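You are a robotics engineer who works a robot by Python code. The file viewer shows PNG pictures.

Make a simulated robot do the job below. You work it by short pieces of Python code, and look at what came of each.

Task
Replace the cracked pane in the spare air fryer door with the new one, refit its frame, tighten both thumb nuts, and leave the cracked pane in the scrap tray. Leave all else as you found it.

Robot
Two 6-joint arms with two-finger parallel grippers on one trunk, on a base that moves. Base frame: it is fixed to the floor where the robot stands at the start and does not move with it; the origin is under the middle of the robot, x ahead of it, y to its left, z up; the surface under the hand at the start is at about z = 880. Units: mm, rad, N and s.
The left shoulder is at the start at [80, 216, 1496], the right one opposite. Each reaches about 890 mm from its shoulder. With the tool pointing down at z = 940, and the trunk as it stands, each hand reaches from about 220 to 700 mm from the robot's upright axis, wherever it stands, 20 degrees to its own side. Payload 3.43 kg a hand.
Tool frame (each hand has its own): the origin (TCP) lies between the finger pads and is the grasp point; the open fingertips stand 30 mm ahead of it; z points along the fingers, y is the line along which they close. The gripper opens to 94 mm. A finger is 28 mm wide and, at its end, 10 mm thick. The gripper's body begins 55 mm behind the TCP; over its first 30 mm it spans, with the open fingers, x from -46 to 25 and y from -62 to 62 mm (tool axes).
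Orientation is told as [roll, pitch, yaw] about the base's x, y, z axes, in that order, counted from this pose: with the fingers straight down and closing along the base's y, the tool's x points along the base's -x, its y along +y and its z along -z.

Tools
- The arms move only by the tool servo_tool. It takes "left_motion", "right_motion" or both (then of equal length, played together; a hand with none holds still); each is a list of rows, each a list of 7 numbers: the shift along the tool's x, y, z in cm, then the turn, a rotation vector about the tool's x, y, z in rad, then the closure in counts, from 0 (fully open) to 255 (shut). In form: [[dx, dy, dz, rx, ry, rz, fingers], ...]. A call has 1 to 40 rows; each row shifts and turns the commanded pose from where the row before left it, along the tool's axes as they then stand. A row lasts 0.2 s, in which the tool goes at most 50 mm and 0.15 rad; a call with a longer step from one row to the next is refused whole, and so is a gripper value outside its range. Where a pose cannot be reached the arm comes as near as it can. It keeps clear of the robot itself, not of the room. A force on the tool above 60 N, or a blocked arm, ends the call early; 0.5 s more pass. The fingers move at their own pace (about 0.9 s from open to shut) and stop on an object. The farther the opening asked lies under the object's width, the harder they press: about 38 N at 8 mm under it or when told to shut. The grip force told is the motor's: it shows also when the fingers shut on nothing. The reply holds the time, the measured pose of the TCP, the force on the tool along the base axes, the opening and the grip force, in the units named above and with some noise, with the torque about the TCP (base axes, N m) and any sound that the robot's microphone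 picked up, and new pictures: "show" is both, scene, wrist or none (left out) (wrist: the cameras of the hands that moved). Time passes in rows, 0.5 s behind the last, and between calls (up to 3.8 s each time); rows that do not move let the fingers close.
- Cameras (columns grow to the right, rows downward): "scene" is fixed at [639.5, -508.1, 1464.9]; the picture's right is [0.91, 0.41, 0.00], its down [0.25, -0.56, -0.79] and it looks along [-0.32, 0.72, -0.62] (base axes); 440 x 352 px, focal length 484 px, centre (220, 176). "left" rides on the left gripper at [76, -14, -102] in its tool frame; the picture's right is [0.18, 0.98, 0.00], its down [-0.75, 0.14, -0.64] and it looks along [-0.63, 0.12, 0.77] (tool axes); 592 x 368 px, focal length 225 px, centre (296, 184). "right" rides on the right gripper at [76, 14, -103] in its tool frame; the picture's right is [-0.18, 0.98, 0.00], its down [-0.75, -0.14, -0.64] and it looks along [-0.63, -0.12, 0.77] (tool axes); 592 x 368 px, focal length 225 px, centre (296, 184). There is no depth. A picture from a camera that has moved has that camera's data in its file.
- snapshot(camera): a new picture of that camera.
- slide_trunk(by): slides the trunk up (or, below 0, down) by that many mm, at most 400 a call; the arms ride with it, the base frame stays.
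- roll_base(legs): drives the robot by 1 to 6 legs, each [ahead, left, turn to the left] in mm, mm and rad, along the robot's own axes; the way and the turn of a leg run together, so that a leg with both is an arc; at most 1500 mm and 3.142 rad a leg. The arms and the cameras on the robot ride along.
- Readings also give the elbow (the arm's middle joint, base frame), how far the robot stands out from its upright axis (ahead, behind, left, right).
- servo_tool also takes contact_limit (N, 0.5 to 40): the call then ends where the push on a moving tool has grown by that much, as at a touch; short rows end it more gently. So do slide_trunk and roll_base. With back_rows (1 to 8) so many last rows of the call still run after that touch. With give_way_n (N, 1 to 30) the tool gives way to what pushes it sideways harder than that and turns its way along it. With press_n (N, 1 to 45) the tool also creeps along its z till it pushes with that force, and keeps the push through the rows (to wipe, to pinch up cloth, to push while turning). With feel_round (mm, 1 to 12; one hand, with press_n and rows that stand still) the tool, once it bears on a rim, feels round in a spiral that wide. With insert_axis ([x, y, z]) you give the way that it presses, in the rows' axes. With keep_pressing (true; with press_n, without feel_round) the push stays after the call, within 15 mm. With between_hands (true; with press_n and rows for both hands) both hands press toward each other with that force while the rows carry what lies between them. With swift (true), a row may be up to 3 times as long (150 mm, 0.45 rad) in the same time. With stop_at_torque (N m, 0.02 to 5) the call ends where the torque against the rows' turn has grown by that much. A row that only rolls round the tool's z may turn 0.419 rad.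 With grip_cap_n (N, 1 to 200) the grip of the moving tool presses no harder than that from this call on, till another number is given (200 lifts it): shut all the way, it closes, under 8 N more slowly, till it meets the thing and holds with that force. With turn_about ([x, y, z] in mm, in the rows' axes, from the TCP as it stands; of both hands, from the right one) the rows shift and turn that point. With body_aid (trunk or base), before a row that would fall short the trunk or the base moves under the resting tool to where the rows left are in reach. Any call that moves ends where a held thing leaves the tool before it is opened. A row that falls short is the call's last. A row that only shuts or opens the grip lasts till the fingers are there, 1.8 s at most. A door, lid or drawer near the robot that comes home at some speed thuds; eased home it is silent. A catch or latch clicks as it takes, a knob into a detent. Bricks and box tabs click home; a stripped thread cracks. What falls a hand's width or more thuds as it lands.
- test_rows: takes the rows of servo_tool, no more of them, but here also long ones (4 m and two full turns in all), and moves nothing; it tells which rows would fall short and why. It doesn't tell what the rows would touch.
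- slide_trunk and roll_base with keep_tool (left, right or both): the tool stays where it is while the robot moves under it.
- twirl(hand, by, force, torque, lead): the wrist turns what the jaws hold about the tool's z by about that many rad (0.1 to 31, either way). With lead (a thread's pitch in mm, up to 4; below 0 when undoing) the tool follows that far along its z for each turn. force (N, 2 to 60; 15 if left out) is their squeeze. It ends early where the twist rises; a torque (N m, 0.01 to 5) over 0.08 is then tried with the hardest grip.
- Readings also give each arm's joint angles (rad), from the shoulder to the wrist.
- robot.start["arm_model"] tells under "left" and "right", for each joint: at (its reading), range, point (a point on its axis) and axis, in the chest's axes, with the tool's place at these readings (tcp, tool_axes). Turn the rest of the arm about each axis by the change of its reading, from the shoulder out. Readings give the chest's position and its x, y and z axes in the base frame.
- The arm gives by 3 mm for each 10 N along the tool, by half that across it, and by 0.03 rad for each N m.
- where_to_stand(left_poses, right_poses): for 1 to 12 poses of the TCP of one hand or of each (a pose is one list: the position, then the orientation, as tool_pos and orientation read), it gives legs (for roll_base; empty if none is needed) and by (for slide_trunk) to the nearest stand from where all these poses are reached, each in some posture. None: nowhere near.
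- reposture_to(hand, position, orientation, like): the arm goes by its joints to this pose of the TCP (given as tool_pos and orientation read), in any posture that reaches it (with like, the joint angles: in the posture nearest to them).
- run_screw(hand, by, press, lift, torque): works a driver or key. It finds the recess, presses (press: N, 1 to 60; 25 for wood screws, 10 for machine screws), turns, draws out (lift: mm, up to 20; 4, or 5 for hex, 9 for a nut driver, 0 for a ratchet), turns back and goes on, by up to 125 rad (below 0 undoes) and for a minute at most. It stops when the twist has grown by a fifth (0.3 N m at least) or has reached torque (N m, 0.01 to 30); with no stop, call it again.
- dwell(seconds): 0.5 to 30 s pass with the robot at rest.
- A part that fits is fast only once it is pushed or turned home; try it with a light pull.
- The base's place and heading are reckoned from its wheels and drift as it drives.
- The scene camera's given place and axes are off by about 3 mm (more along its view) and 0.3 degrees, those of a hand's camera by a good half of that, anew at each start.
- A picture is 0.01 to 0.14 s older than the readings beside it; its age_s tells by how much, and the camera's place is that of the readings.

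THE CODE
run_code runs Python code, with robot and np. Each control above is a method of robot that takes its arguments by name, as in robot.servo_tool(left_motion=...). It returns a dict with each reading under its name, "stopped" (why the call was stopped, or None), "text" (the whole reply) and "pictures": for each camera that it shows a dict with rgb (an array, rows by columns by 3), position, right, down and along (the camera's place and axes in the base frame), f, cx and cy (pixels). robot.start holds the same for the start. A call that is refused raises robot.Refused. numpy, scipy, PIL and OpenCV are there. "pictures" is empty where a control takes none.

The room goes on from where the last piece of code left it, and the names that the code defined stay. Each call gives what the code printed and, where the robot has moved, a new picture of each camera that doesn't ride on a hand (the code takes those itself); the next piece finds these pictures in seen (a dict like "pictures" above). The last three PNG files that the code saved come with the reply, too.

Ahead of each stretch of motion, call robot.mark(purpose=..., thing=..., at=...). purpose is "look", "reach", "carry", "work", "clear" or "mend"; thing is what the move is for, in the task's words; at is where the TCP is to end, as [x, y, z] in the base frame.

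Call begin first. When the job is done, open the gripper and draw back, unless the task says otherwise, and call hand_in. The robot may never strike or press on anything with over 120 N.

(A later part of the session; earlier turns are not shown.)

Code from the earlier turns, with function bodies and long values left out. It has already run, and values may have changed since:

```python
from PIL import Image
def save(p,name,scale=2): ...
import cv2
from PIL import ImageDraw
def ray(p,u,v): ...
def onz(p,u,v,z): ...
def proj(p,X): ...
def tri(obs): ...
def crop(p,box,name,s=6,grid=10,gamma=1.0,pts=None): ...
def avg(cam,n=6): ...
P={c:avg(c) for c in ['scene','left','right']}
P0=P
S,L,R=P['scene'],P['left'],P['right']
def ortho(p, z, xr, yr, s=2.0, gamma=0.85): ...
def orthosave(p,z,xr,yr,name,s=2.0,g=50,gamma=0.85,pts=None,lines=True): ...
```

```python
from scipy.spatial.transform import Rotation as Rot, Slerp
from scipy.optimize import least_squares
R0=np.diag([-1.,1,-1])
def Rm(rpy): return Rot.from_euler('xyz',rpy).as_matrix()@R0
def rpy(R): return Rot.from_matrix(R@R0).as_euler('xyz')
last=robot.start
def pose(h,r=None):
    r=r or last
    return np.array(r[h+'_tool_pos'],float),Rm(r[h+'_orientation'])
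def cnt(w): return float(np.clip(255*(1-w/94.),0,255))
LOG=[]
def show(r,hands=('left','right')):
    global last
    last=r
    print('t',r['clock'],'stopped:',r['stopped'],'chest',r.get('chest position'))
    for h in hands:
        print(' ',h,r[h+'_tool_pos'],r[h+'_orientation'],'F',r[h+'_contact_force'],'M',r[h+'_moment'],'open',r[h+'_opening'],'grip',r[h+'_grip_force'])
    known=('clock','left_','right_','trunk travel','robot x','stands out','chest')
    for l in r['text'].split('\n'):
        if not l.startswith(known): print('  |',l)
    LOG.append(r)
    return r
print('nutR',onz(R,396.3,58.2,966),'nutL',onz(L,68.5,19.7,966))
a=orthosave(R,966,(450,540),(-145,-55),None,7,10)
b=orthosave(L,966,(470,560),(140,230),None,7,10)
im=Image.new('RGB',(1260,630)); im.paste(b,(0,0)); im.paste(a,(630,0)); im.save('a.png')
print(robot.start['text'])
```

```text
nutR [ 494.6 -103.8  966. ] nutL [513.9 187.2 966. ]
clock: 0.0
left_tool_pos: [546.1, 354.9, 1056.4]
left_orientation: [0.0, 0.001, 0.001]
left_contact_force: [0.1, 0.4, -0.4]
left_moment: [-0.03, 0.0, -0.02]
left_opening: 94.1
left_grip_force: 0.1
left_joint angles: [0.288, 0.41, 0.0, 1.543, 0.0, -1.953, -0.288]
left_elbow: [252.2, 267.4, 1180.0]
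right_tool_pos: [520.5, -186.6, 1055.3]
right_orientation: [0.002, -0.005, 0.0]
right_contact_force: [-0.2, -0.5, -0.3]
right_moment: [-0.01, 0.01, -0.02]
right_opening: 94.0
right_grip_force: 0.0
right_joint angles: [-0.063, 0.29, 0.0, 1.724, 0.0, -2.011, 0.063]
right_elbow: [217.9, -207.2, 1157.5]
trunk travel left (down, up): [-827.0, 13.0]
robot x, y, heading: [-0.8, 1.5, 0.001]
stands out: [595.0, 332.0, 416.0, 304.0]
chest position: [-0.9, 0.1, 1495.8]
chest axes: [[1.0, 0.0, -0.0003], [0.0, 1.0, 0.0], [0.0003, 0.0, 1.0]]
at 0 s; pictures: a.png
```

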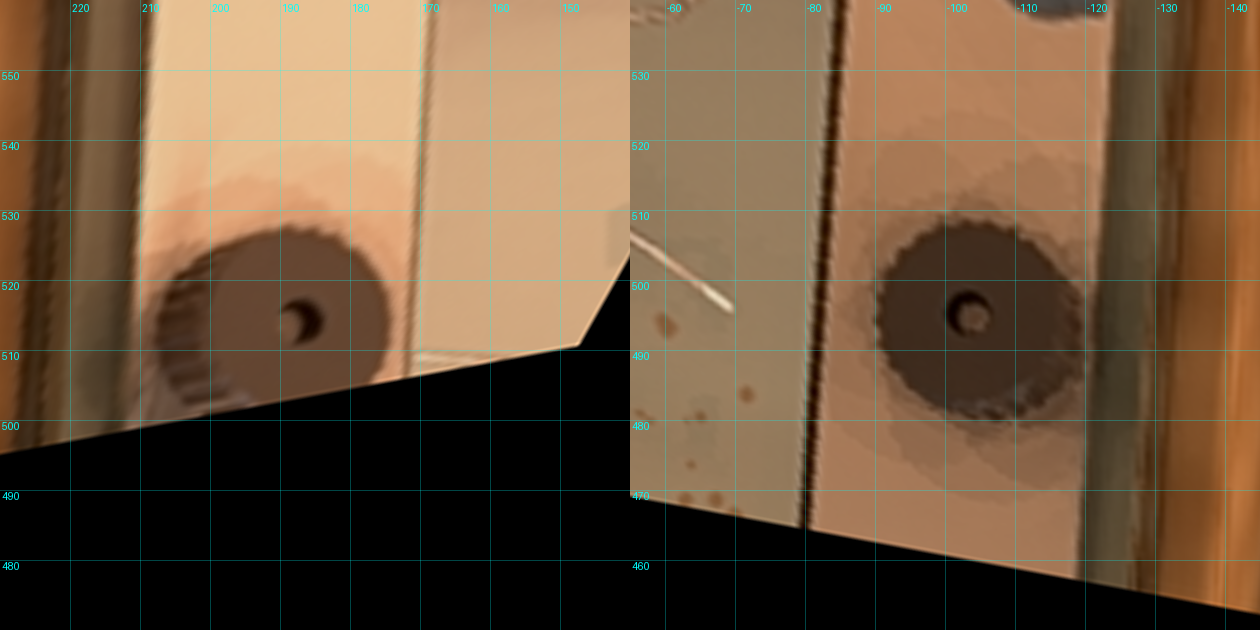

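```python
np.set_printoptions(precision=3,suppress=True)
from scipy.interpolate import CubicSpline
def path(p0,Ra,wps,n=None,vmax=40.,wmax=0.13,round_mm=25.):
    """wps: list of (pos,R). corner-rounded path, eased in time. returns list of (p,R)"""
    pts=[(np.array(p0,float),Ra)]+[(np.array(p,float),Rr) for p,Rr in wps]
    dense=[];rv=[]
    for (a,A),(b,B) in zip(pts[:-1],pts[1:]):
        w=Rot.from_matrix(B@A.T).as_rotvec()
        m=max(2,int(max(np.linalg.norm(b-a),np.linalg.norm(w)*vmax/wmax)))
        for t in np.arange(m)/m:
            dense.append(a+(b-a)*t); rv.append(Rot.from_rotvec(w*t)*Rot.from_matrix(A))
    dense.append(pts[-1][0]); rv.append(Rot.from_matrix(pts[-1][1]))
    dense=np.array(dense); q=np.array([r.as_quat() for r in rv])
    for i in range(1,len(q)):
        if q[i]@q[i-1]<0:q[i]*=-1
    N=len(dense); k=int(round_mm)
    D=dense.copy();Q=q.copy()
    if len(wps)>1:
        for i in range(N):
            kk=min(k,i,N-1-i)
            D[i]=dense[i-kk:i+kk+1].mean(0);Q[i]=q[i-kk:i+kk+1].mean(0)
    if n is None: n=int(np.ceil(N/vmax))+2
    # trapezoid time profile
    v=np.minimum(1,np.minimum((np.arange(n)+0.8)/2.6,(n-np.arange(n)-0.2)/2.6)); s=np.cumsum(v)/v.sum()*(N-1)
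    out=[]
    for x in s:
        i=min(int(x),N-2);f=x-i
        out.append((D[i]*(1-f)+D[i+1]*f,Rot.from_quat(Q[i]*(1-f)+Q[i+1]*f).as_matrix()))
    return out
def torows(p0,Ra,seq,g):
    rows=[];p=np.array(p0,float);A=Ra
    if np.isscalar(g): g=[g]*len(seq)
    for (q,B),gg in zip(seq,g):
        rows.append([*map(float,A.T@(q-p)/10),*map(float,Rot.from_matrix(A.T@B).as_rotvec()),float(gg)]);p,A=q,B
    return rows
def Y(yaw,roll=0,pitch=0): return Rm([roll,pitch,yaw])
def plan(h,wps,g,n=None,start=None,**kw):
    p,A=start or pose(h)
    return torows(p,A,path(p,A,wps,n,**kw),g)
GR={'left':0,'right':0}
def go(left=None,right=None,**kw):
    a={}
    if left is not None and right is not None:
        n=max(len(left),len(right))
        left=left+[[0]*6+[left[-1][6]]]*(n-len(left)); right=right+[[0]*6+[right[-1][6]]]*(n-len(right))
    if left is not None: a['left_motion']=left; GR['left']=left[-1][6]
    if right is not None: a['right_motion']=right; GR['right']=right[-1][6]
    r=robot.servo_tool(**a,**kw)
    return show(r,[h for h,m in (('left',left),('right',right)) if m is not None])
rl=plan('left',[([513,186,1025],Y(0))],cnt(50),n=8)
rr=plan('right',[([494,-103,1025],Y(0))],cnt(50),n=8)
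print(robot.test_rows(left_motion=rl,right_motion=rr)['text'])
robot.mark(purpose='reach',thing='both thumb nuts',at=[494,-103,1025])
go(rl,rr)
P1={c:avg(c) for c in ['scene','left','right']}
save(P1['left'],'a.png');save(P1['right'],'b.png');save(P1['scene'],'c.png',3)
```

```text
every row is in reach
t 2.1 stopped: None chest [-0.9, 0.1, 1495.8]
  left [515.5, 186.1, 1025.9] [0.002, 0.001, 0.001] F [0.4, -0.5, -0.4] M [0.0, 0.02, -0.02] open 49.8 grip 0.0
  right [495.4, -104.6, 1025.7] [0.002, -0.005, 0.0] F [0.2, 0.1, 0.3] M [-0.01, 0.01, 0.0] open 50.1 grip 0.0
  | left joints allow a turn about the tool's z of: [2.967, -2.793]
  | right joints allow a turn about the tool's z of: [2.618, -3.142]
at 2 s; pictures: scene, a.png, b.png, c.png
```

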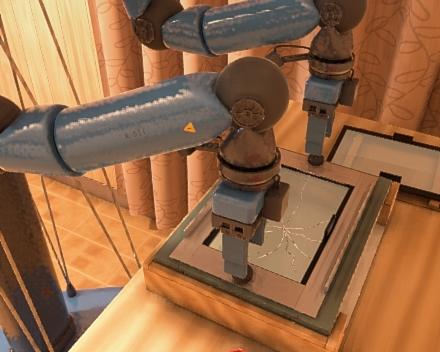

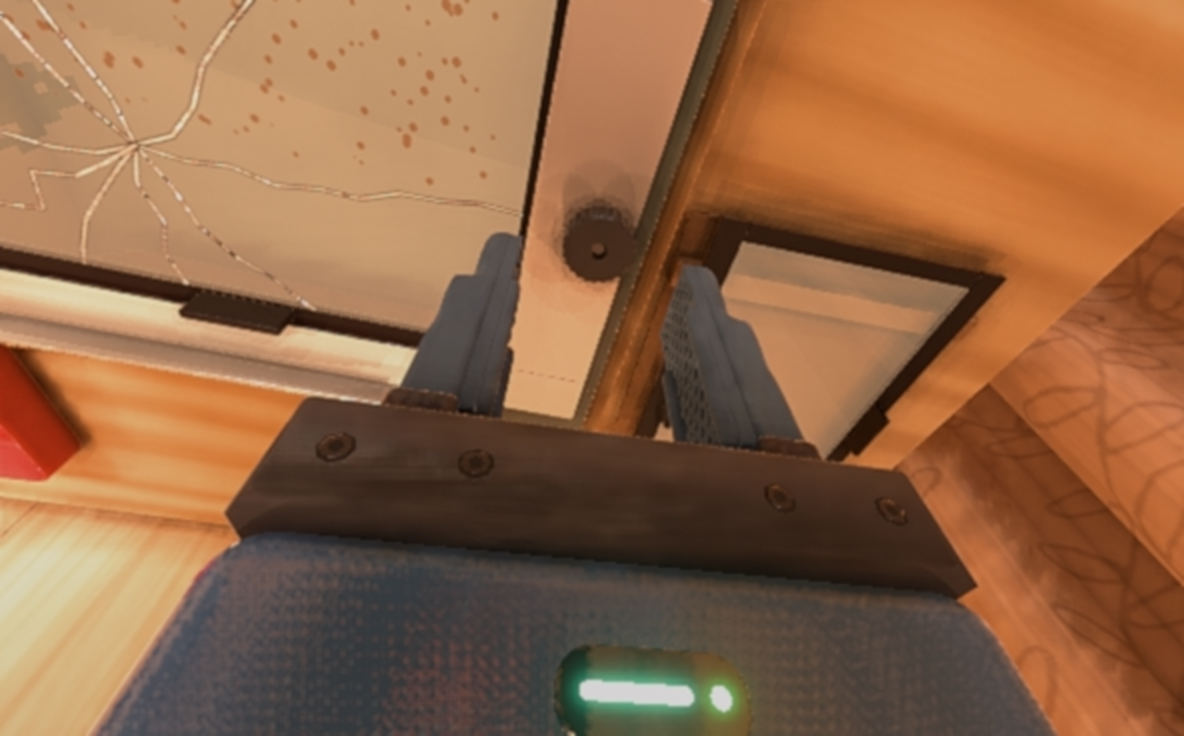

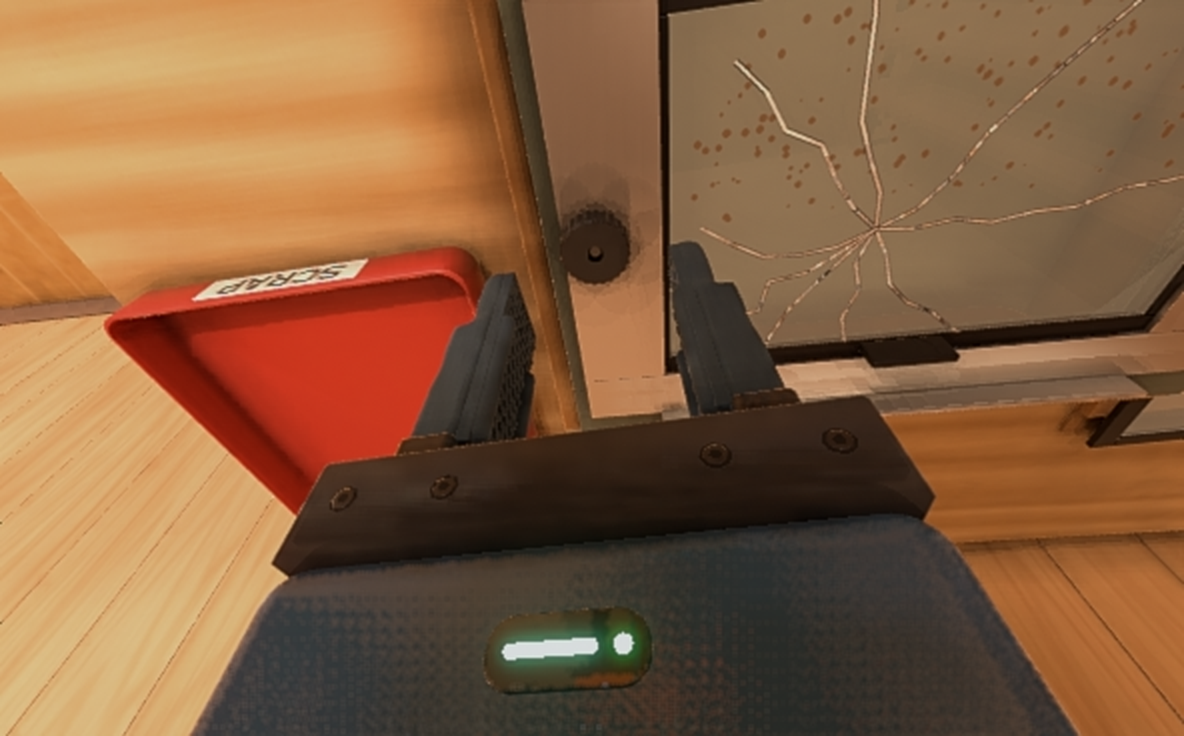

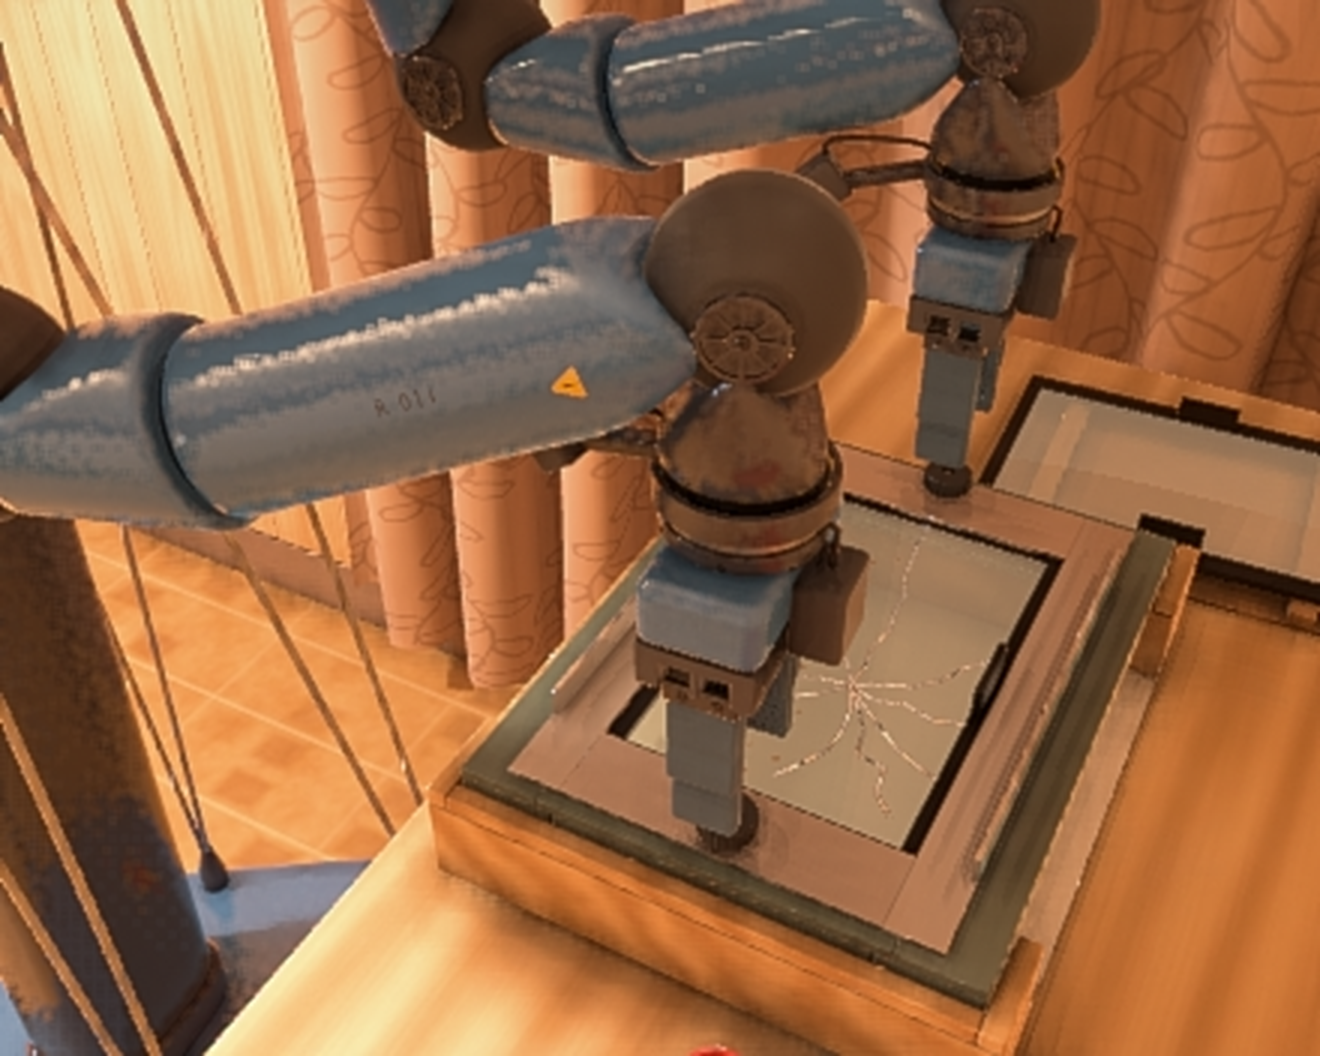

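```python
rs=[robot.snapshot(camera='left') for i in range(8)]
print(rs[0].keys())
print(rs[0]['text'])
print(np.array([r['pictures']['left']['position'] for r in rs]))
crop(P1['left'],(230,80,380,220),'a.png',9,gamma=0.7)
crop(P1['right'],(220,80,370,220),'b.png',9,gamma=0.7)
```

```text
dict_keys(['stopped', 'text', 'taken', 'pictures'])
taken
[[ 438.2  171.  1128.6]
 [ 438.2  171.  1128.6]
 [ 438.2  171.  1128.6]
 [ 438.2  171.  1128.6]
 [ 438.2  171.  1128.6]
 [ 438.2  171.  1128.6]
 [ 438.2  171.  1128.6]
 [ 438.2  171.  1128.6]]
at 2 s; pictures: a.png, b.png
```

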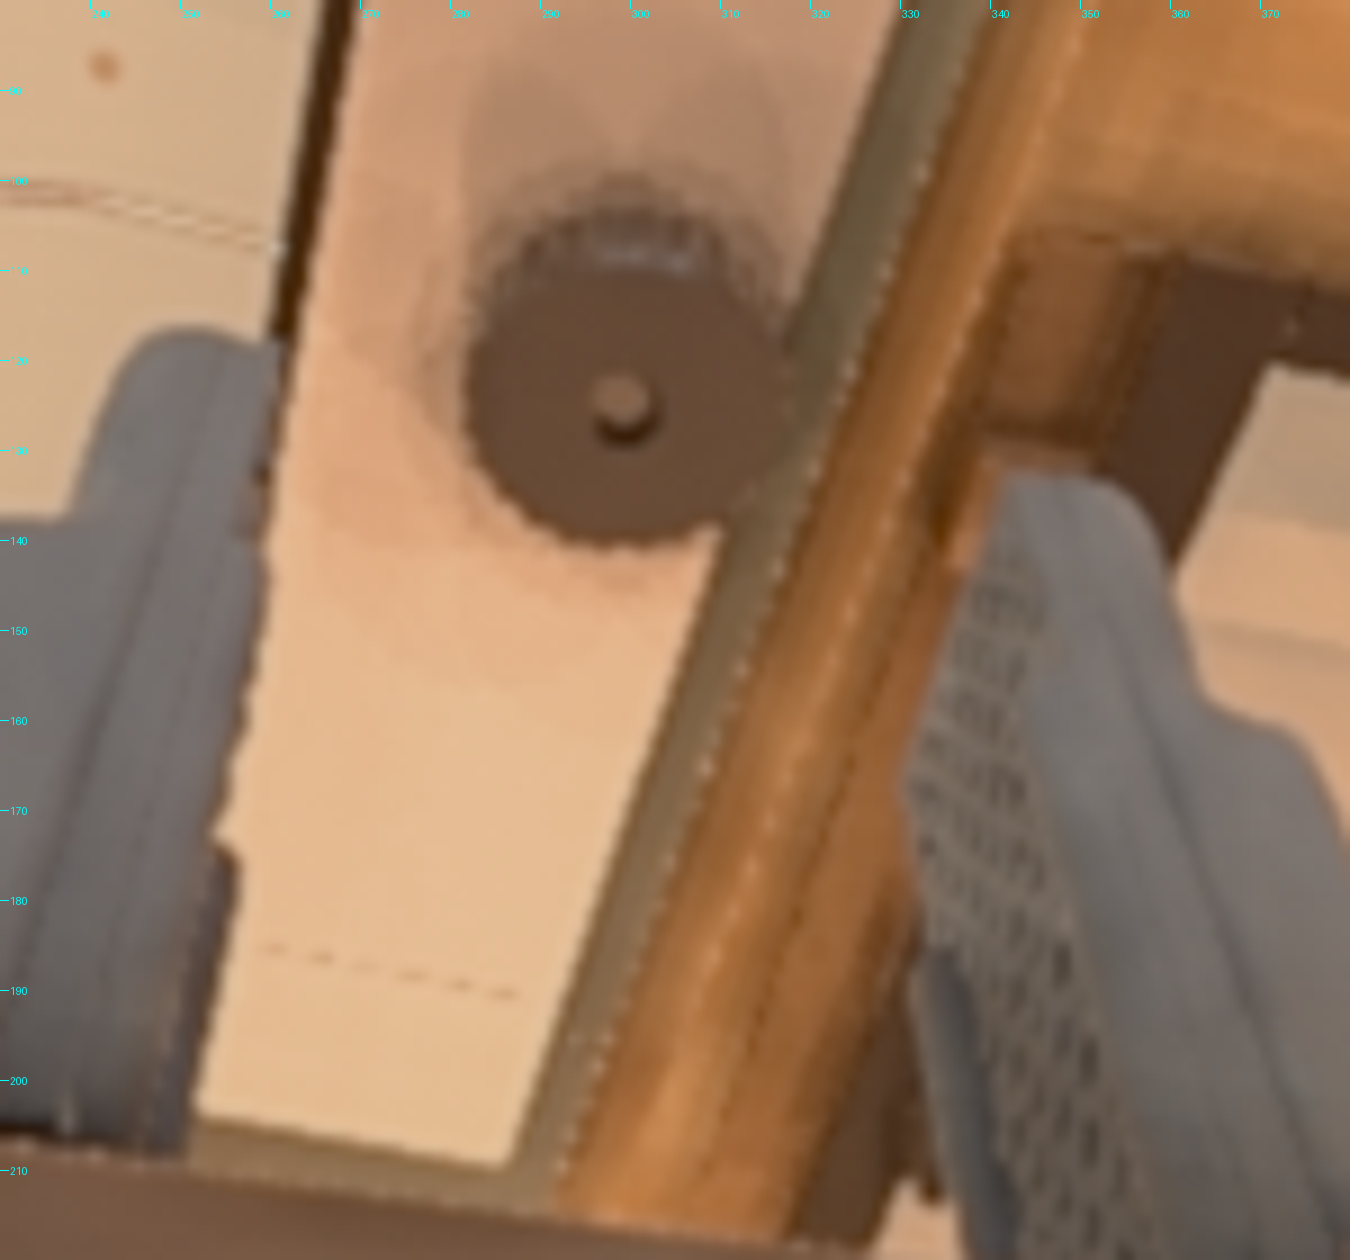

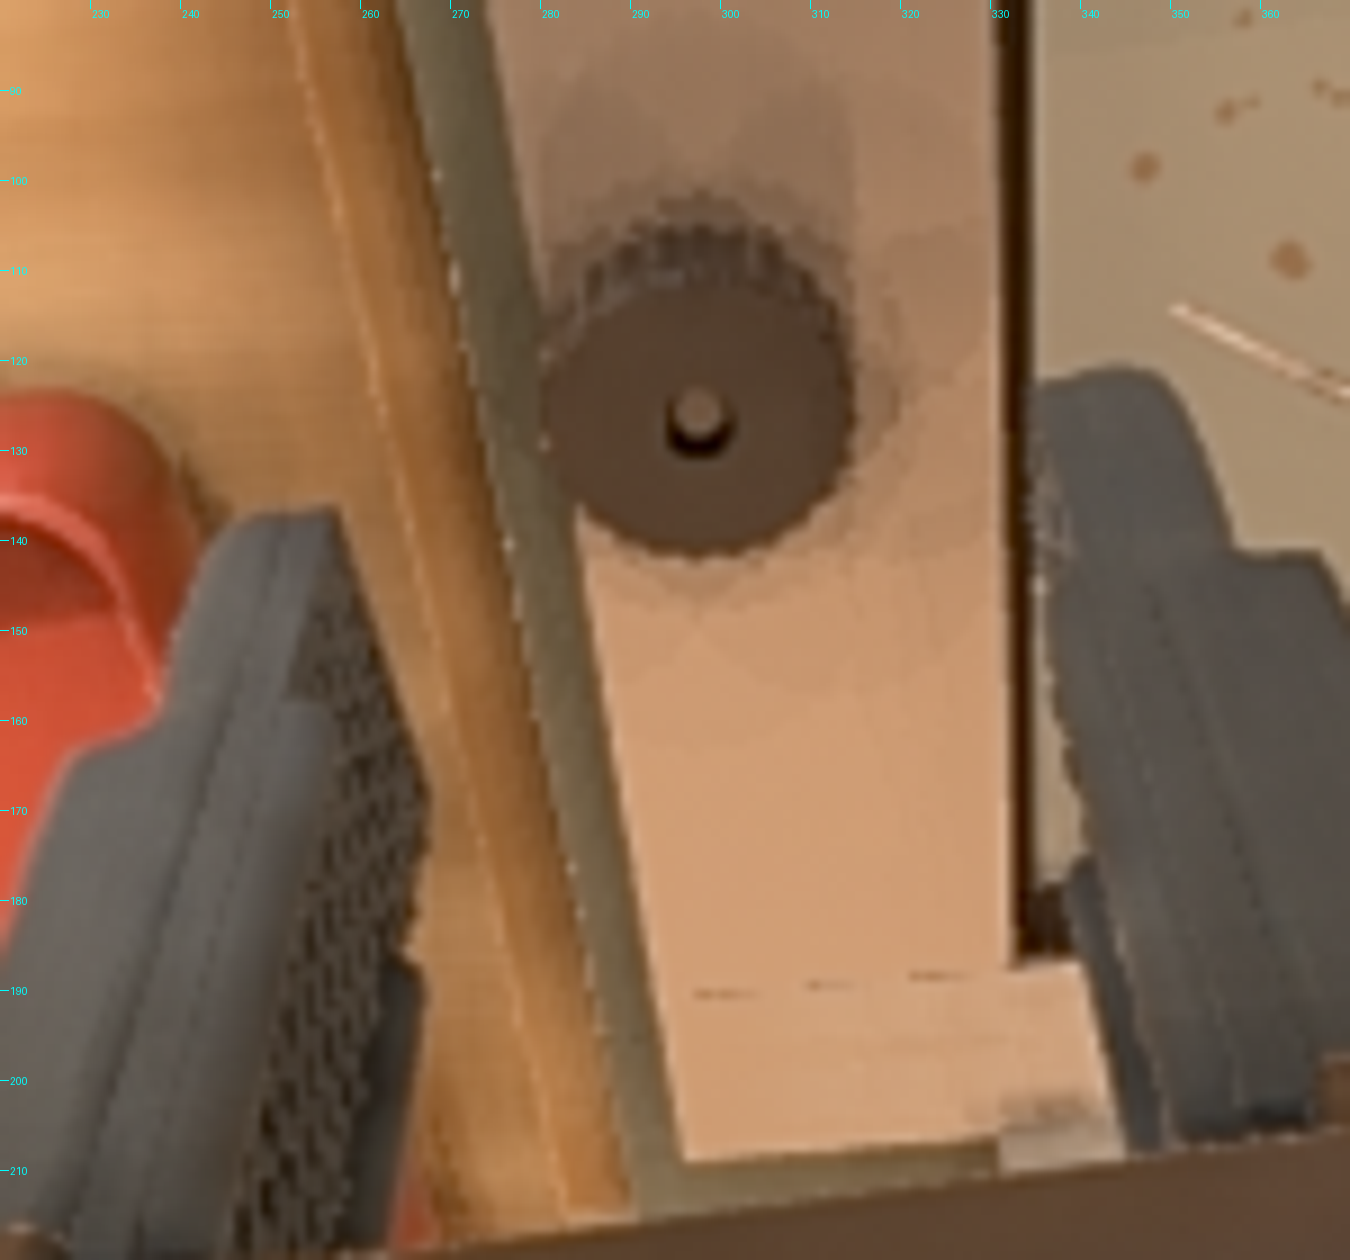

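```python
AM=robot.start['arm_model']
def fk(h,q,chest=None):
    m=AM[h]; p=np.array(m['tcp'],float); Rr=np.array(m['tool_axes'],float).T
    for i in range(6,-1,-1):
        ax=np.array(m['axis'][i],float)
        if not ax.any(): continue
        Q=Rot.from_rotvec(ax/np.linalg.norm(ax)*(q[i]-m['at'][i])).as_matrix(); c=np.array(m['point'][i])
        p=c+Q@(p-c); Rr=Q@Rr
    if chest is None: chest=last['chest position']
    return p+np.array(chest),Rr
for r in [robot.start,last]:
    for h in ['left','right']:
        p,Rr=fk(h,r[h+'_joint angles'],r['chest position']); print(h,p,rpy(Rr),r[h+'_tool_pos'],r[h+'_joint angles'])
for PP in [P0,P1]:
    for h,o in (('left',[76,-14,-102]),('right',[76,14,-103])):
        print(h,PP[h]['position'],PP[h]['position']-R0@o,PP[h]['right'],PP[h]['along'])
S1,L1,R1=P1['scene'],P1['left'],P1['right']
print('nutL',*tri([(L,68.5,19.7),(L1,299.4,125.4)]))
print('nutR',*tri([(R,396.3,58.2),(R1,297.7,126.9)]))
print('FL',*tri([(L,133.3,145.7),(L1,286.7,209.7)]))
print('FR',*tri([(R,363.8,163.5),(R1,295.8,209.1)]))
print('FRi',*tri([(R,408,137.3),(R1,332.2,187.7)]))
print('crack',*tri([(R,533.3,50.3),(R1,438,114.5),(L1,67.5,73)]))
print('crackend',*tri([(R,444,50.5),(R1,350.3,114.3)]))
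print('spot',*tri([(R,458.5,44),(R1,363.3,108.8)]))
print('newNL',*tri([(L,369,72),(L1,502.5,139)]))
```

```text
left [ 545.672  353.976 1057.671] [ 0. -0. -0.] [546.1, 354.9, 1056.4] [0.288, 0.41, 0.0, 1.543, 0.0, -1.953, -0.288]
right [ 520.453 -187.744 1057.19 ] [ 0.    -0.003 -0.   ] [520.5, -186.6, 1055.3] [-0.063, 0.29, 0.0, 1.724, 0.0, -2.011, 0.063]
left [ 512.672  185.651 1027.158] [ 0.002 -0.001  0.001] [515.5, 186.1, 1025.9] [-0.07, 0.248, 0.0, 1.686, -0.002, -1.934, 0.07]
right [ 492.742 -104.13  1025.848] [-0.002 -0.002 -0.001] [495.4, -104.6, 1025.7] [-0.264, 0.23, 0.0, 1.707, -0.002, -1.936, 0.264]
left [ 472.2  339.8 1158.5] [ 548.2  353.8 1056.5] [-0.184  0.983 -0.001] [ 0.631  0.117 -0.767]
right [ 444.5 -171.6 1156.8] [ 520.5 -185.6 1053.8] [0.184 0.983 0.002] [ 0.633 -0.117 -0.765]
left [ 438.2  171.  1128.6] [ 514.2  185.  1026.6] [-0.184  0.983  0.003] [ 0.63   0.12  -0.767]
right [ 418.1  -88.1 1125.4] [ 494.1 -102.1 1022.4] [0.186 0.983 0.   ] [ 0.633 -0.12  -0.765]
nutL [513.313 188.034 966.708] [array([ 0.1, -0.7]), array([-0.2,  0.6])]
nutR [ 496.284 -101.787  961.116] [array([0.3, 0.6]), array([-0.3, -0.5])]
FL [621.36  195.167 952.954] [array([ 0.1, -0.1]), array([-0. ,  0.1])]
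FR [ 601.765 -123.042  947.901] [array([-0.,  0.]), array([0., 0.])]
FRi [574.855 -79.713 950.652] [array([-0.1, -0.1]), array([0.1, 0.1])]
crack [513.76   12.37  946.654] [array([ 0.5, -0.8]), array([-0.3, -0.6]), array([0.2, 1.5])]
crackend [501.782 -57.872 944.191] [array([0. , 0.1]), array([-0.1, -0.1])]
spot [499.173 -47.16  943.844] [array([0. , 0.1]), array([-0.1, -0.1])]
newNL [518.917 427.634 897.867] [array([ 0.3, -0.6]), array([-0.4,  0.5])]
at 2 s; pictures: none, as the robot has not moved
```

```python
def toolcam(h,p,Pt,Rt):
    return dict(position=Rt.T@(p['position']-Pt),right=Rt.T@p['right'],down=Rt.T@p['down'],along=Rt.T@p['along'],f=p['f'],cx=p['cx'],cy=p['cy'])
for h in ['left','right']:
    for PP,r in ((P0,robot.start),(P1,last)):
        Pt,Rt=fk(h,r[h+'_joint angles'],r['chest position'])
        c=toolcam(h,PP[h],Pt,Rt); print(h,c['position'],c['right'],c['along'])
        w=r[h+'_opening']/2
        print([np.round(proj(c,[x,y,30]),1) for y in (-w,w) for x in (14,-14)])
def multi(items,name,s=10,gamma=0.7):
    ims=[]
    for p,box in items:
        crop(p,box,'/tmp/t.png',s,10,gamma); ims.append(Image.open('/tmp/t.png').copy())
    im=Image.new('RGB',(sum(i.width for i in ims),max(i.height for i in ims))); x=0
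    for i in ims: im.paste(i,(x,0)); x+=i.width
    im.save(name)
multi([(L,(195,100,240,180)),(L,(350,120,395,200)),(R,(205,125,250,205)),(R,(360,100,405,180))],'a.png',9)
```

```text
left [  73.435  -14.161 -100.857] [0.184 0.983 0.001] [-0.631  0.117  0.767]
[array([223.5, 110.3]), array([224.3, 150.2]), array([372.7, 136.6]), array([357.2, 171. ])]
left [  74.427  -14.396 -101.511] [ 0.184  0.983 -0.001] [-0.629  0.118  0.768]
[array([260.8, 118.5]), array([257.3, 156.6]), array([339. , 132.2]), array([327.1, 167.4])]
right [ 75.638  16.154 -99.849] [-0.184  0.983 -0.001] [-0.63  -0.117  0.767]
[array([217.5, 141. ]), array([233. , 174.8]), array([365.4, 115.3]), array([365. , 154.4])]
right [ 74.492  15.811 -99.701] [-0.185  0.983 -0.001] [-0.632 -0.118  0.766]
[array([249.9, 133.3]), array([262.3, 168.5]), array([329.2, 119.3]), array([333. , 157.5])]
at 2 s; pictures: t.png, a.png
```

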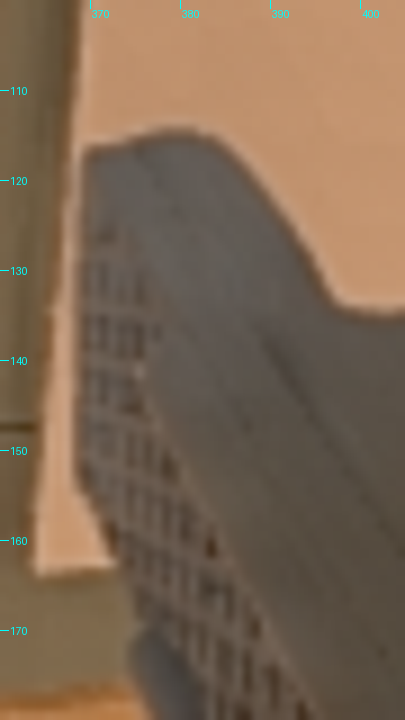

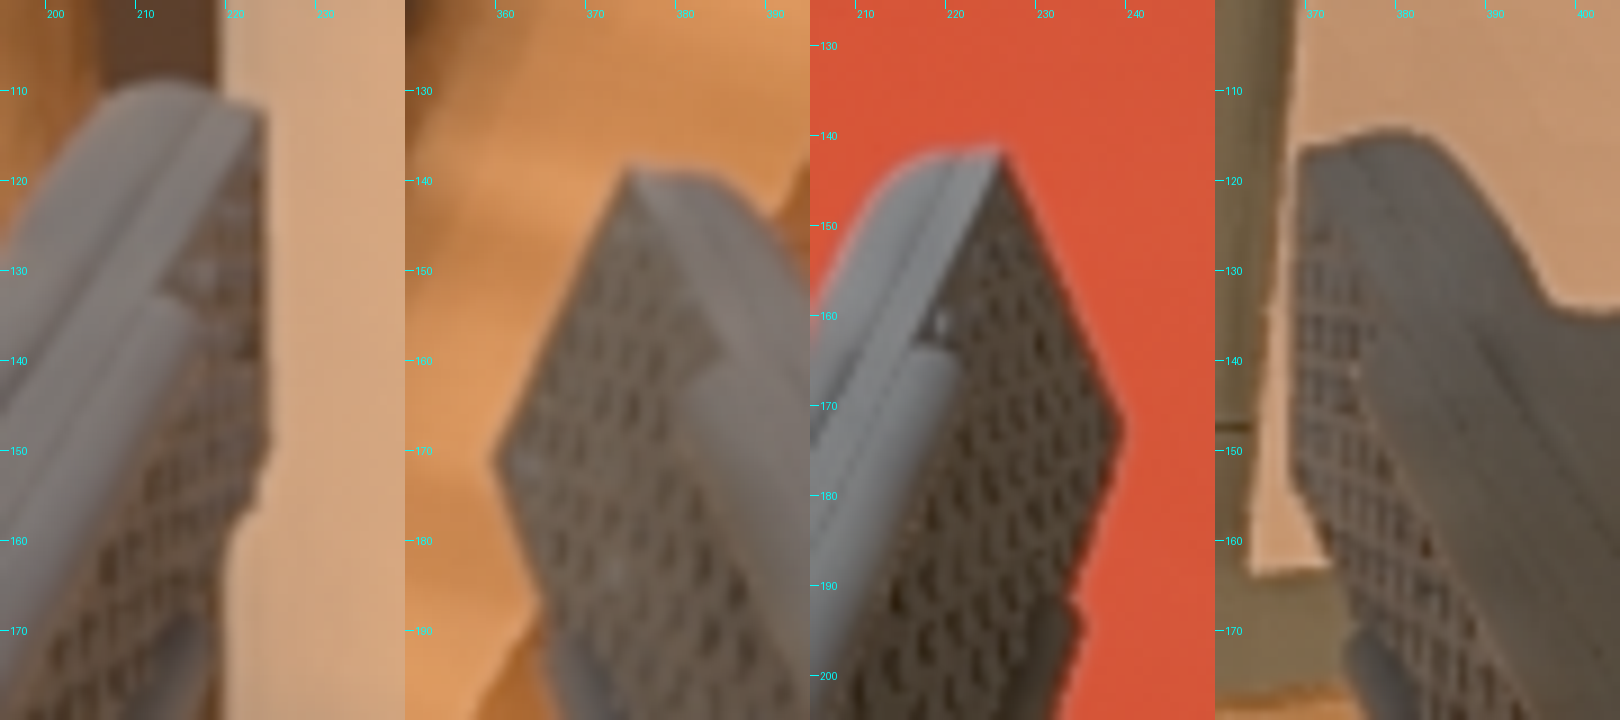

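```python
NOM={'left':dict(pos=np.array([76,-14,-102.]),right=np.array([0.184,0.983,0]),along=np.array([-0.630,0.118,0.767])),
     'right':dict(pos=np.array([76,14,-103.]),right=np.array([-0.184,0.983,0]),along=np.array([-0.631,-0.118,0.767]))}
for h in NOM:
    a=NOM[h]['along']/np.linalg.norm(NOM[h]['along']); r_=NOM[h]['right']-a*(a@NOM[h]['right']); r_/=np.linalg.norm(r_)
    NOM[h]['R']=np.stack([r_,np.cross(a,r_),a],1)
VIEWS={}
def addview(name,h,p,r):
    Pt,Rt=fk(h,r[h+'_joint angles'],r['chest position'])
    VIEWS[name]=dict(h=h,p=p,Pt=Pt,Rt=Rt)
addview('L0','left',L,robot.start);addview('R0','right',R,robot.start);addview('L1','left',L1,last);addview('R1','right',R1,last)
FO={'left':[((1,-47),(224.3,112)),((-1,-47),(225.2,149.5)),((1,47),(374.8,137.8)),((-1,47),(359.7,171)),((1,-25),(261.3,118.3)),((1,25),(341.3,132)),((-1,25),(330.3,166.5))],
    'right':[((1,-47),(226.5,141)),((-1,-47),(240.2,172.3)),((1,47),(369,116.3)),((-1,47),(368.4,153)),((1,-25),(257.2,136)),((-1,-25),(267.8,168)),((1,25),(334.7,122.5))]}
OBS={'nutL':[('L0',68.5,19.7),('L1',299.4,125.4),('S',316,156.7)],
'nutR':[('R0',396.3,58.2),('R1',297.7,126.9)],
'FL':[('L0',133.3,145.7),('L1',286.7,209.7),('S',379,177)],
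'FR':[('R0',363.8,163.7),('R1',295.8,209.1),('S',315.5,318)],
'FRi':[('R0',408,137.3),('R1',332.2,187.7),('S',305.5,285)],
'FLi':[('L0',78.5,110),('S',354.5,186.5)],
'crack':[('R0',533.3,50.3),('R1',438,114.5),('L1',67.5,73),('S',284,228.5)],
'crackend':[('R0',444,50.5),('R1',350.3,114.3)],
'spot':[('R0',458.5,44),('R1',363.3,108.8)],
'newNL':[('L0',369,72),('L1',502.5,139),('S',344.5,125)]}
def mk(pos,Rc,f,cx,cy): return dict(position=pos,right=Rc[:,0],down=Rc[:,1],along=Rc[:,2],f=f,cx=cx,cy=cy)
SR=np.stack([S['right'],S['down'],S['along']],1)
CAL={}
def BA(verbose=True,extra=None):
    vs=list(VIEWS); ps=list(OBS)
    def unpack(x):
        c={};i=0
        for h in ['left','right']:
            c[h]=(NOM[h]['pos']+x[i:i+3],Rot.from_rotvec(x[i+3:i+6]/1000).as_matrix()@NOM[h]['R']);i+=6
        cams={'S':mk(S['position']+x[i:i+3],Rot.from_rotvec(x[i+3:i+6]/1000).as_matrix()@SR,483.6,220,176)};i+=6
        fing=x[i:i+2];i+=2
        for v in vs:
            V=VIEWS[v];Pt=V['Pt']+x[i:i+3];Rt=Rot.from_rotvec(x[i+3:i+6]/1000).as_matrix()@V['Rt'];i+=6
            cams[v]=mk(Pt+Rt@c[V['h']][0],Rt@c[V['h']][1],225.3,296,184)
        pts={n:x[i+3*k:i+3*k+3] for k,n in enumerate(ps)}
        return c,cams,fing,pts
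    n0=20+6*len(vs)
    sig=np.array([2.5]*3+[4]*3+[2.5]*3+[4]*3+[3.5]*3+[5]*3+[2,0.5]+([0.5]*3+[1.5]*3)*len(vs))
    x0=np.zeros(n0+3*len(ps)); cams=unpack(x0)[1]
    for k,n in enumerate(ps): x0[n0+3*k:n0+3*k+3]=tri([(cams[v],u,w) for v,u,w in OBS[n]])[0]
    def res(x):
        c,cams,fing,pts=unpack(x); out=[x[:n0]/sig]
        for h in FO:
            cc=mk(c[h][0],c[h][1],225.3,296,184)
            for (sx,y),uv in FO[h]: out.append((proj(cc,[sx*(13+fing[0]),y,30+fing[1]])-uv)/0.5)
        for n in ps:
            for v,u,w in OBS[n]: out.append((proj(cams[v],pts[n])-[u,w])/0.5)
        if extra: out.append(extra(pts))
        return np.concatenate(out)
    s=least_squares(res,x0,loss='soft_l1')
    c,cams,fing,pts=unpack(s.x)
    CAL.update(c=c,cams=cams,pts=pts)
    for v in vs: cams[v]['rgb']=VIEWS[v]['p']['rgb']
    if verbose:
        print('cost',s.cost,'left',c['left'][0],s.x[3:6],'right',c['right'][0],s.x[9:12],'scene',s.x[12:18],'fing',fing)
        for n in ps: print(n,np.round(pts[n],1),[(v,*np.round(proj(cams[v],pts[n])-[u,w],1).tolist()) for v,u,w in OBS[n]])
    return s
s=BA()
```

```text
cost 11.010638720518362 left [ 72.601 -14.821 -99.272] [1.156 0.302 2.668] right [  78.408   13.023 -104.382] [ 0.957 -0.117  0.642] scene [ 0.692  0.366 -0.721 -0.331 -1.264 -2.344] fing [ 0.319 -0.04 ]
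nutL [514.  187.1 965.4] [('L0', -0.0, -0.1), ('L1', 0.1, -0.0), ('S', 0.4, 0.1)]
nutR [ 494.  -104.8  963.2] [('R0', 0.2, 0.3), ('R1', -0.2, -0.3)]
FL [622.5 193.7 950.9] [('L0', 0.1, 0.3), ('L1', -0.2, -0.1), ('S', -0.6, -0.1)]
FR [ 600.5 -126.4  950.3] [('R0', -0.0, -0.2), ('R1', 0.0, 0.2), ('S', 0.1, 0.0)]
FRi [574.4 -82.2 951.5] [('R0', -0.4, -0.1), ('R1', 0.3, 0.1), ('S', -0.1, -0.1)]
FLi [591.1 152.9 950. ] [('L0', -0.0, -0.2), ('S', 0.4, -0.0)]
crack [513.4  12.9 945.9] [('R0', 0.1, 0.1), ('R1', -0.0, 0.1), ('L1', 0.0, -0.1), ('S', -0.2, 0.2)]
crackend [499.8 -60.  945.2] [('R0', -0.1, -0.1), ('R1', 0.1, 0.1)]
spot [497.2 -49.1 944.6] [('R0', -0.1, -0.1), ('R1', 0.1, 0.1)]
newNL [520.7 427.3 894.4] [('L0', -0.0, 0.1), ('L1', 0.0, -0.1), ('S', 0.0, -0.0)]
at 2 s; pictures: none, as the robot has not moved
```

```python
def pose(h,r=None):
    r=r or last
    return fk(h,r[h+'_joint angles'],r['chest position'])
def cam(h,p=None,r=None):
    Pt,Rt=pose(h,r); c=CAL['c'][h]
    q=mk(Pt+Rt@c[0],Rt@c[1],225.3,296,184); q['rgb']=(p or avg(h))['rgb']; return q
def scene():
    q=dict(CAL['cams']['S']); q['rgb']=avg('scene')['rgb']; return q
def multi(items,name,s=10,gamma=0.7):
    ims=[]
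    for p,box in items:
        crop(p,box,'/tmp/t.bmp',s,10,gamma); ims.append(Image.open('/tmp/t.bmp').copy())
    im=Image.new('RGB',(sum(i.width for i in ims),max(i.height for i in ims))); x=0
    for i in ims: im.paste(i,(x,0)); x+=i.width
    im.save(name)
_show=show
def show(r,hands=('left','right')):
    _show(r,hands)
    for h in hands:
        p,A=pose(h); print('  fk',h,np.round(p,1),rpy(A))
    return r
NL=np.array([514.0,187.1]);NR=np.array([494.0,-104.8])
rl=plan('left',[([*NL,984.5],Y(0))],cnt(40),n=5)
rr=plan('right',[([*NR,984.5],Y(0))],cnt(40),n=5)
robot.mark(purpose='reach',thing='both thumb nuts',at=[*NR,984.5])
go(rl,rr)
r2=last
L2=cam('left');R2=cam('right')
multi([(L2,(255,100,350,190)),(R2,(245,100,340,190))],'a.png',8)
print(proj(L2,[*NL,964.5]),proj(R2,[*NR,964.5]))
```

```text
t 3.5 stopped: None chest [-1.0, 0.0, 1495.8]
  left [514.4, 185.6, 983.2] [0.002, 0.002, 0.001] F [0.6, -0.2, 0.2] M [-0.04, -0.01, -0.01] open 39.7 grip 0.2
  right [495.6, -104.4, 983.4] [-0.002, 0.001, -0.002] F [-0.1, 0.0, 0.1] M [0.02, -0.01, -0.02] open 40.2 grip 0.1
  | left joints allow a turn about the tool's z of: [2.967, -2.793]
  | right joints allow a turn about the tool's z of: [2.618, -3.142]
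  fk left [513.6 187.2 984.1] [0.002 0.001 0.   ]
  fk right [ 494.4 -105.6  984. ] [-0.003  0.005 -0.003]
[298.063 153.112] [299.936 154.711]
at 4 s; pictures: scene, a.png
```

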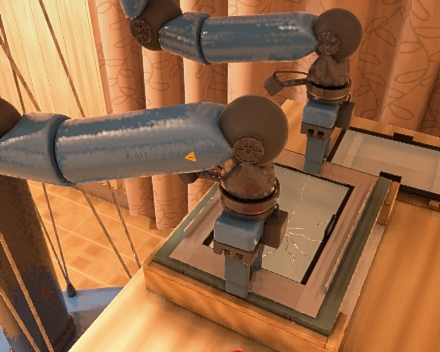

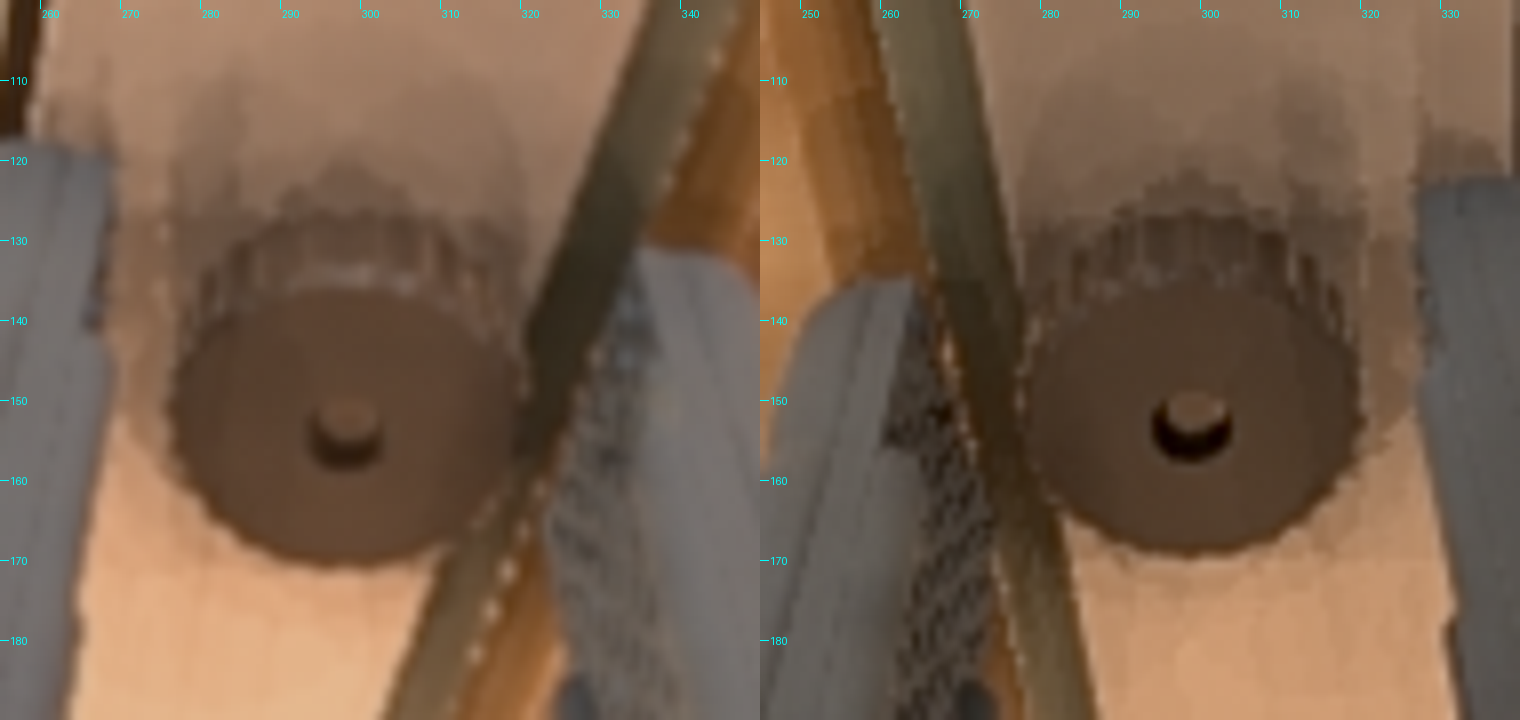

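```python
addview('L2','left',L2,r2);addview('R2','right',R2,r2)
OBS['nutL'].append(('L2',298.2,154.3));OBS['nutR'].append(('R2',299,153.3))
s=BA(False);print(CAL['pts']['nutL'],CAL['pts']['nutR'])
robot.mark(purpose='work',thing='right thumb nut',at=[*NR,988])
r=show(robot.twirl(hand='right',by=-19,force=15,torque=0.8,lead=-1.0),['right'])
R3=cam('right');r3=last
multi([(R2,(245,100,350,190)),(R3,(245,100,350,190))],'a.png',7)
```

```text
[514.008 187.154 965.484] [ 493.802 -105.018  963.321]
t 65.4 stopped: None chest [-0.9, 0.0, 1495.8]
  right [493.3, -105.0, 986.4] [0.005, 0.006, 2.786] F [0.1, -0.2, -0.8] M [-0.02, 0.01, 0.03] open 42.4 grip 0.0
  | fingers rolled: -15.359
  | strokes: 6
  fk right [ 491.2 -104.3  987. ] [0.005 0.004 2.787]
at 65 s; pictures: scene, a.png
```

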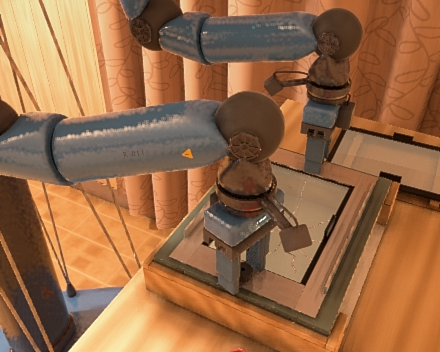

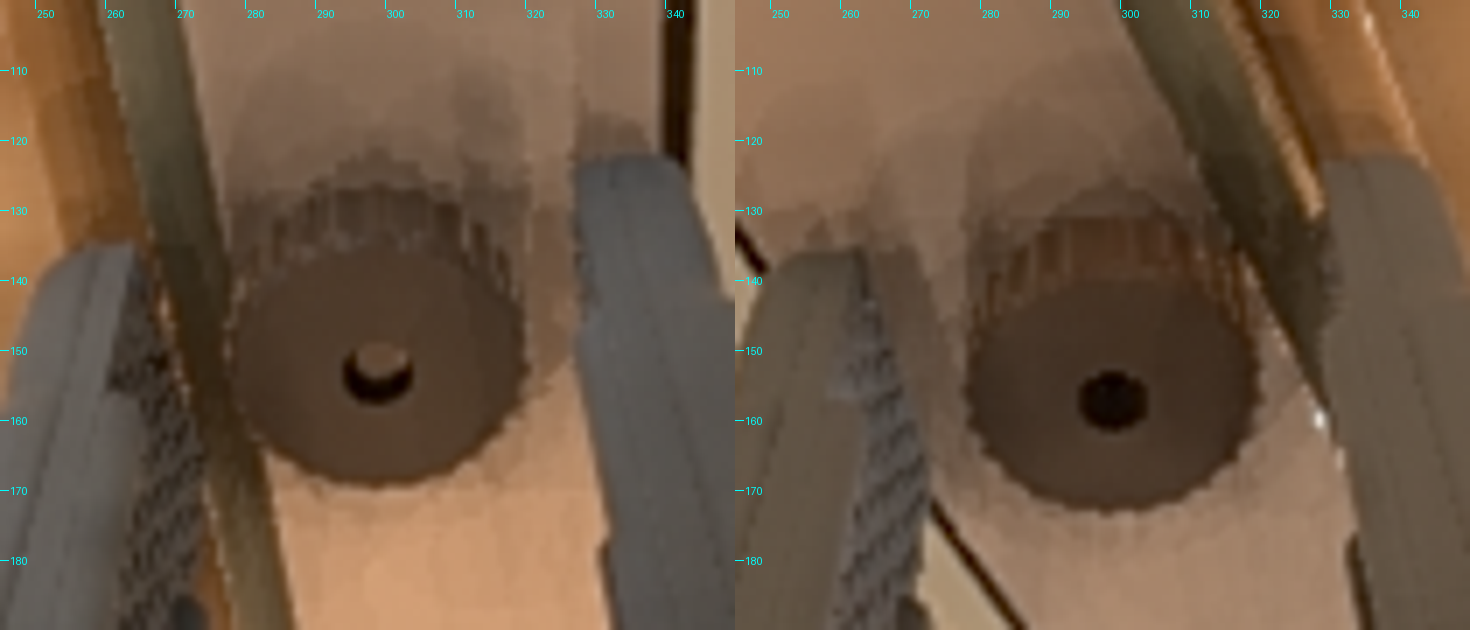

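```python
print(r['text'])
save(R3,'a.png',2)
print(cam('right',R3)['position'], robot.snapshot(camera='right')['pictures']['right']['position'])
crop(R3,(0,0,300,230),'b.png',5,10,0.7,pts=[CAL['pts'][k] for k in CAL['pts']])
```

```text
clock: 65.4
left_tool_pos: [514.5, 185.6, 983.5]
left_orientation: [0.002, 0.001, 0.001]
left_contact_force: [-0.6, 0.4, -0.3]
left_mean force: [-0.33, -0.27, -0.29]
left_moment: [0.02, -0.03, -0.03]
left_opening: 39.7
left_grip_force: 0.1
left_joint angles: [-0.066, 0.23, 0.0, 1.576, -0.002, -1.806, 0.066]
left_elbow: [198.0, 208.4, 1152.1]
right_tool_pos: [493.3, -105.0, 986.4]
right_orientation: [0.005, 0.006, 2.786]
right_contact_force: [0.1, -0.2, -0.8]
right_mean force: [-0.24, -0.08, 0.4]
right_moment: [-0.02, 0.01, 0.03]
right_opening: 42.4
right_grip_force: 0.0
right_joint angles: [-0.267, 0.206, 0.0, 1.616, -0.007, -1.822, -2.522]
right_elbow: [185.9, -186.7, 1147.9]
trunk travel left (down, up): [-827.0, 13.0]
robot x, y, heading: [-0.8, 1.5, 0.001]
stands out: [587.0, 332.0, 305.0, 304.0]
chest position: [-0.9, 0.0, 1495.8]
chest axes: [[1.0, 0.0, -0.0003], [0.0, 1.0, 0.0], [0.0003, 0.0, 1.0]]
fingers rolled: -15.359
strokes: 6
[ 559.993 -143.081 1091.826] [ 558.8 -142.8 1088.8]
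at 65 s; pictures: a.png, b.png
```

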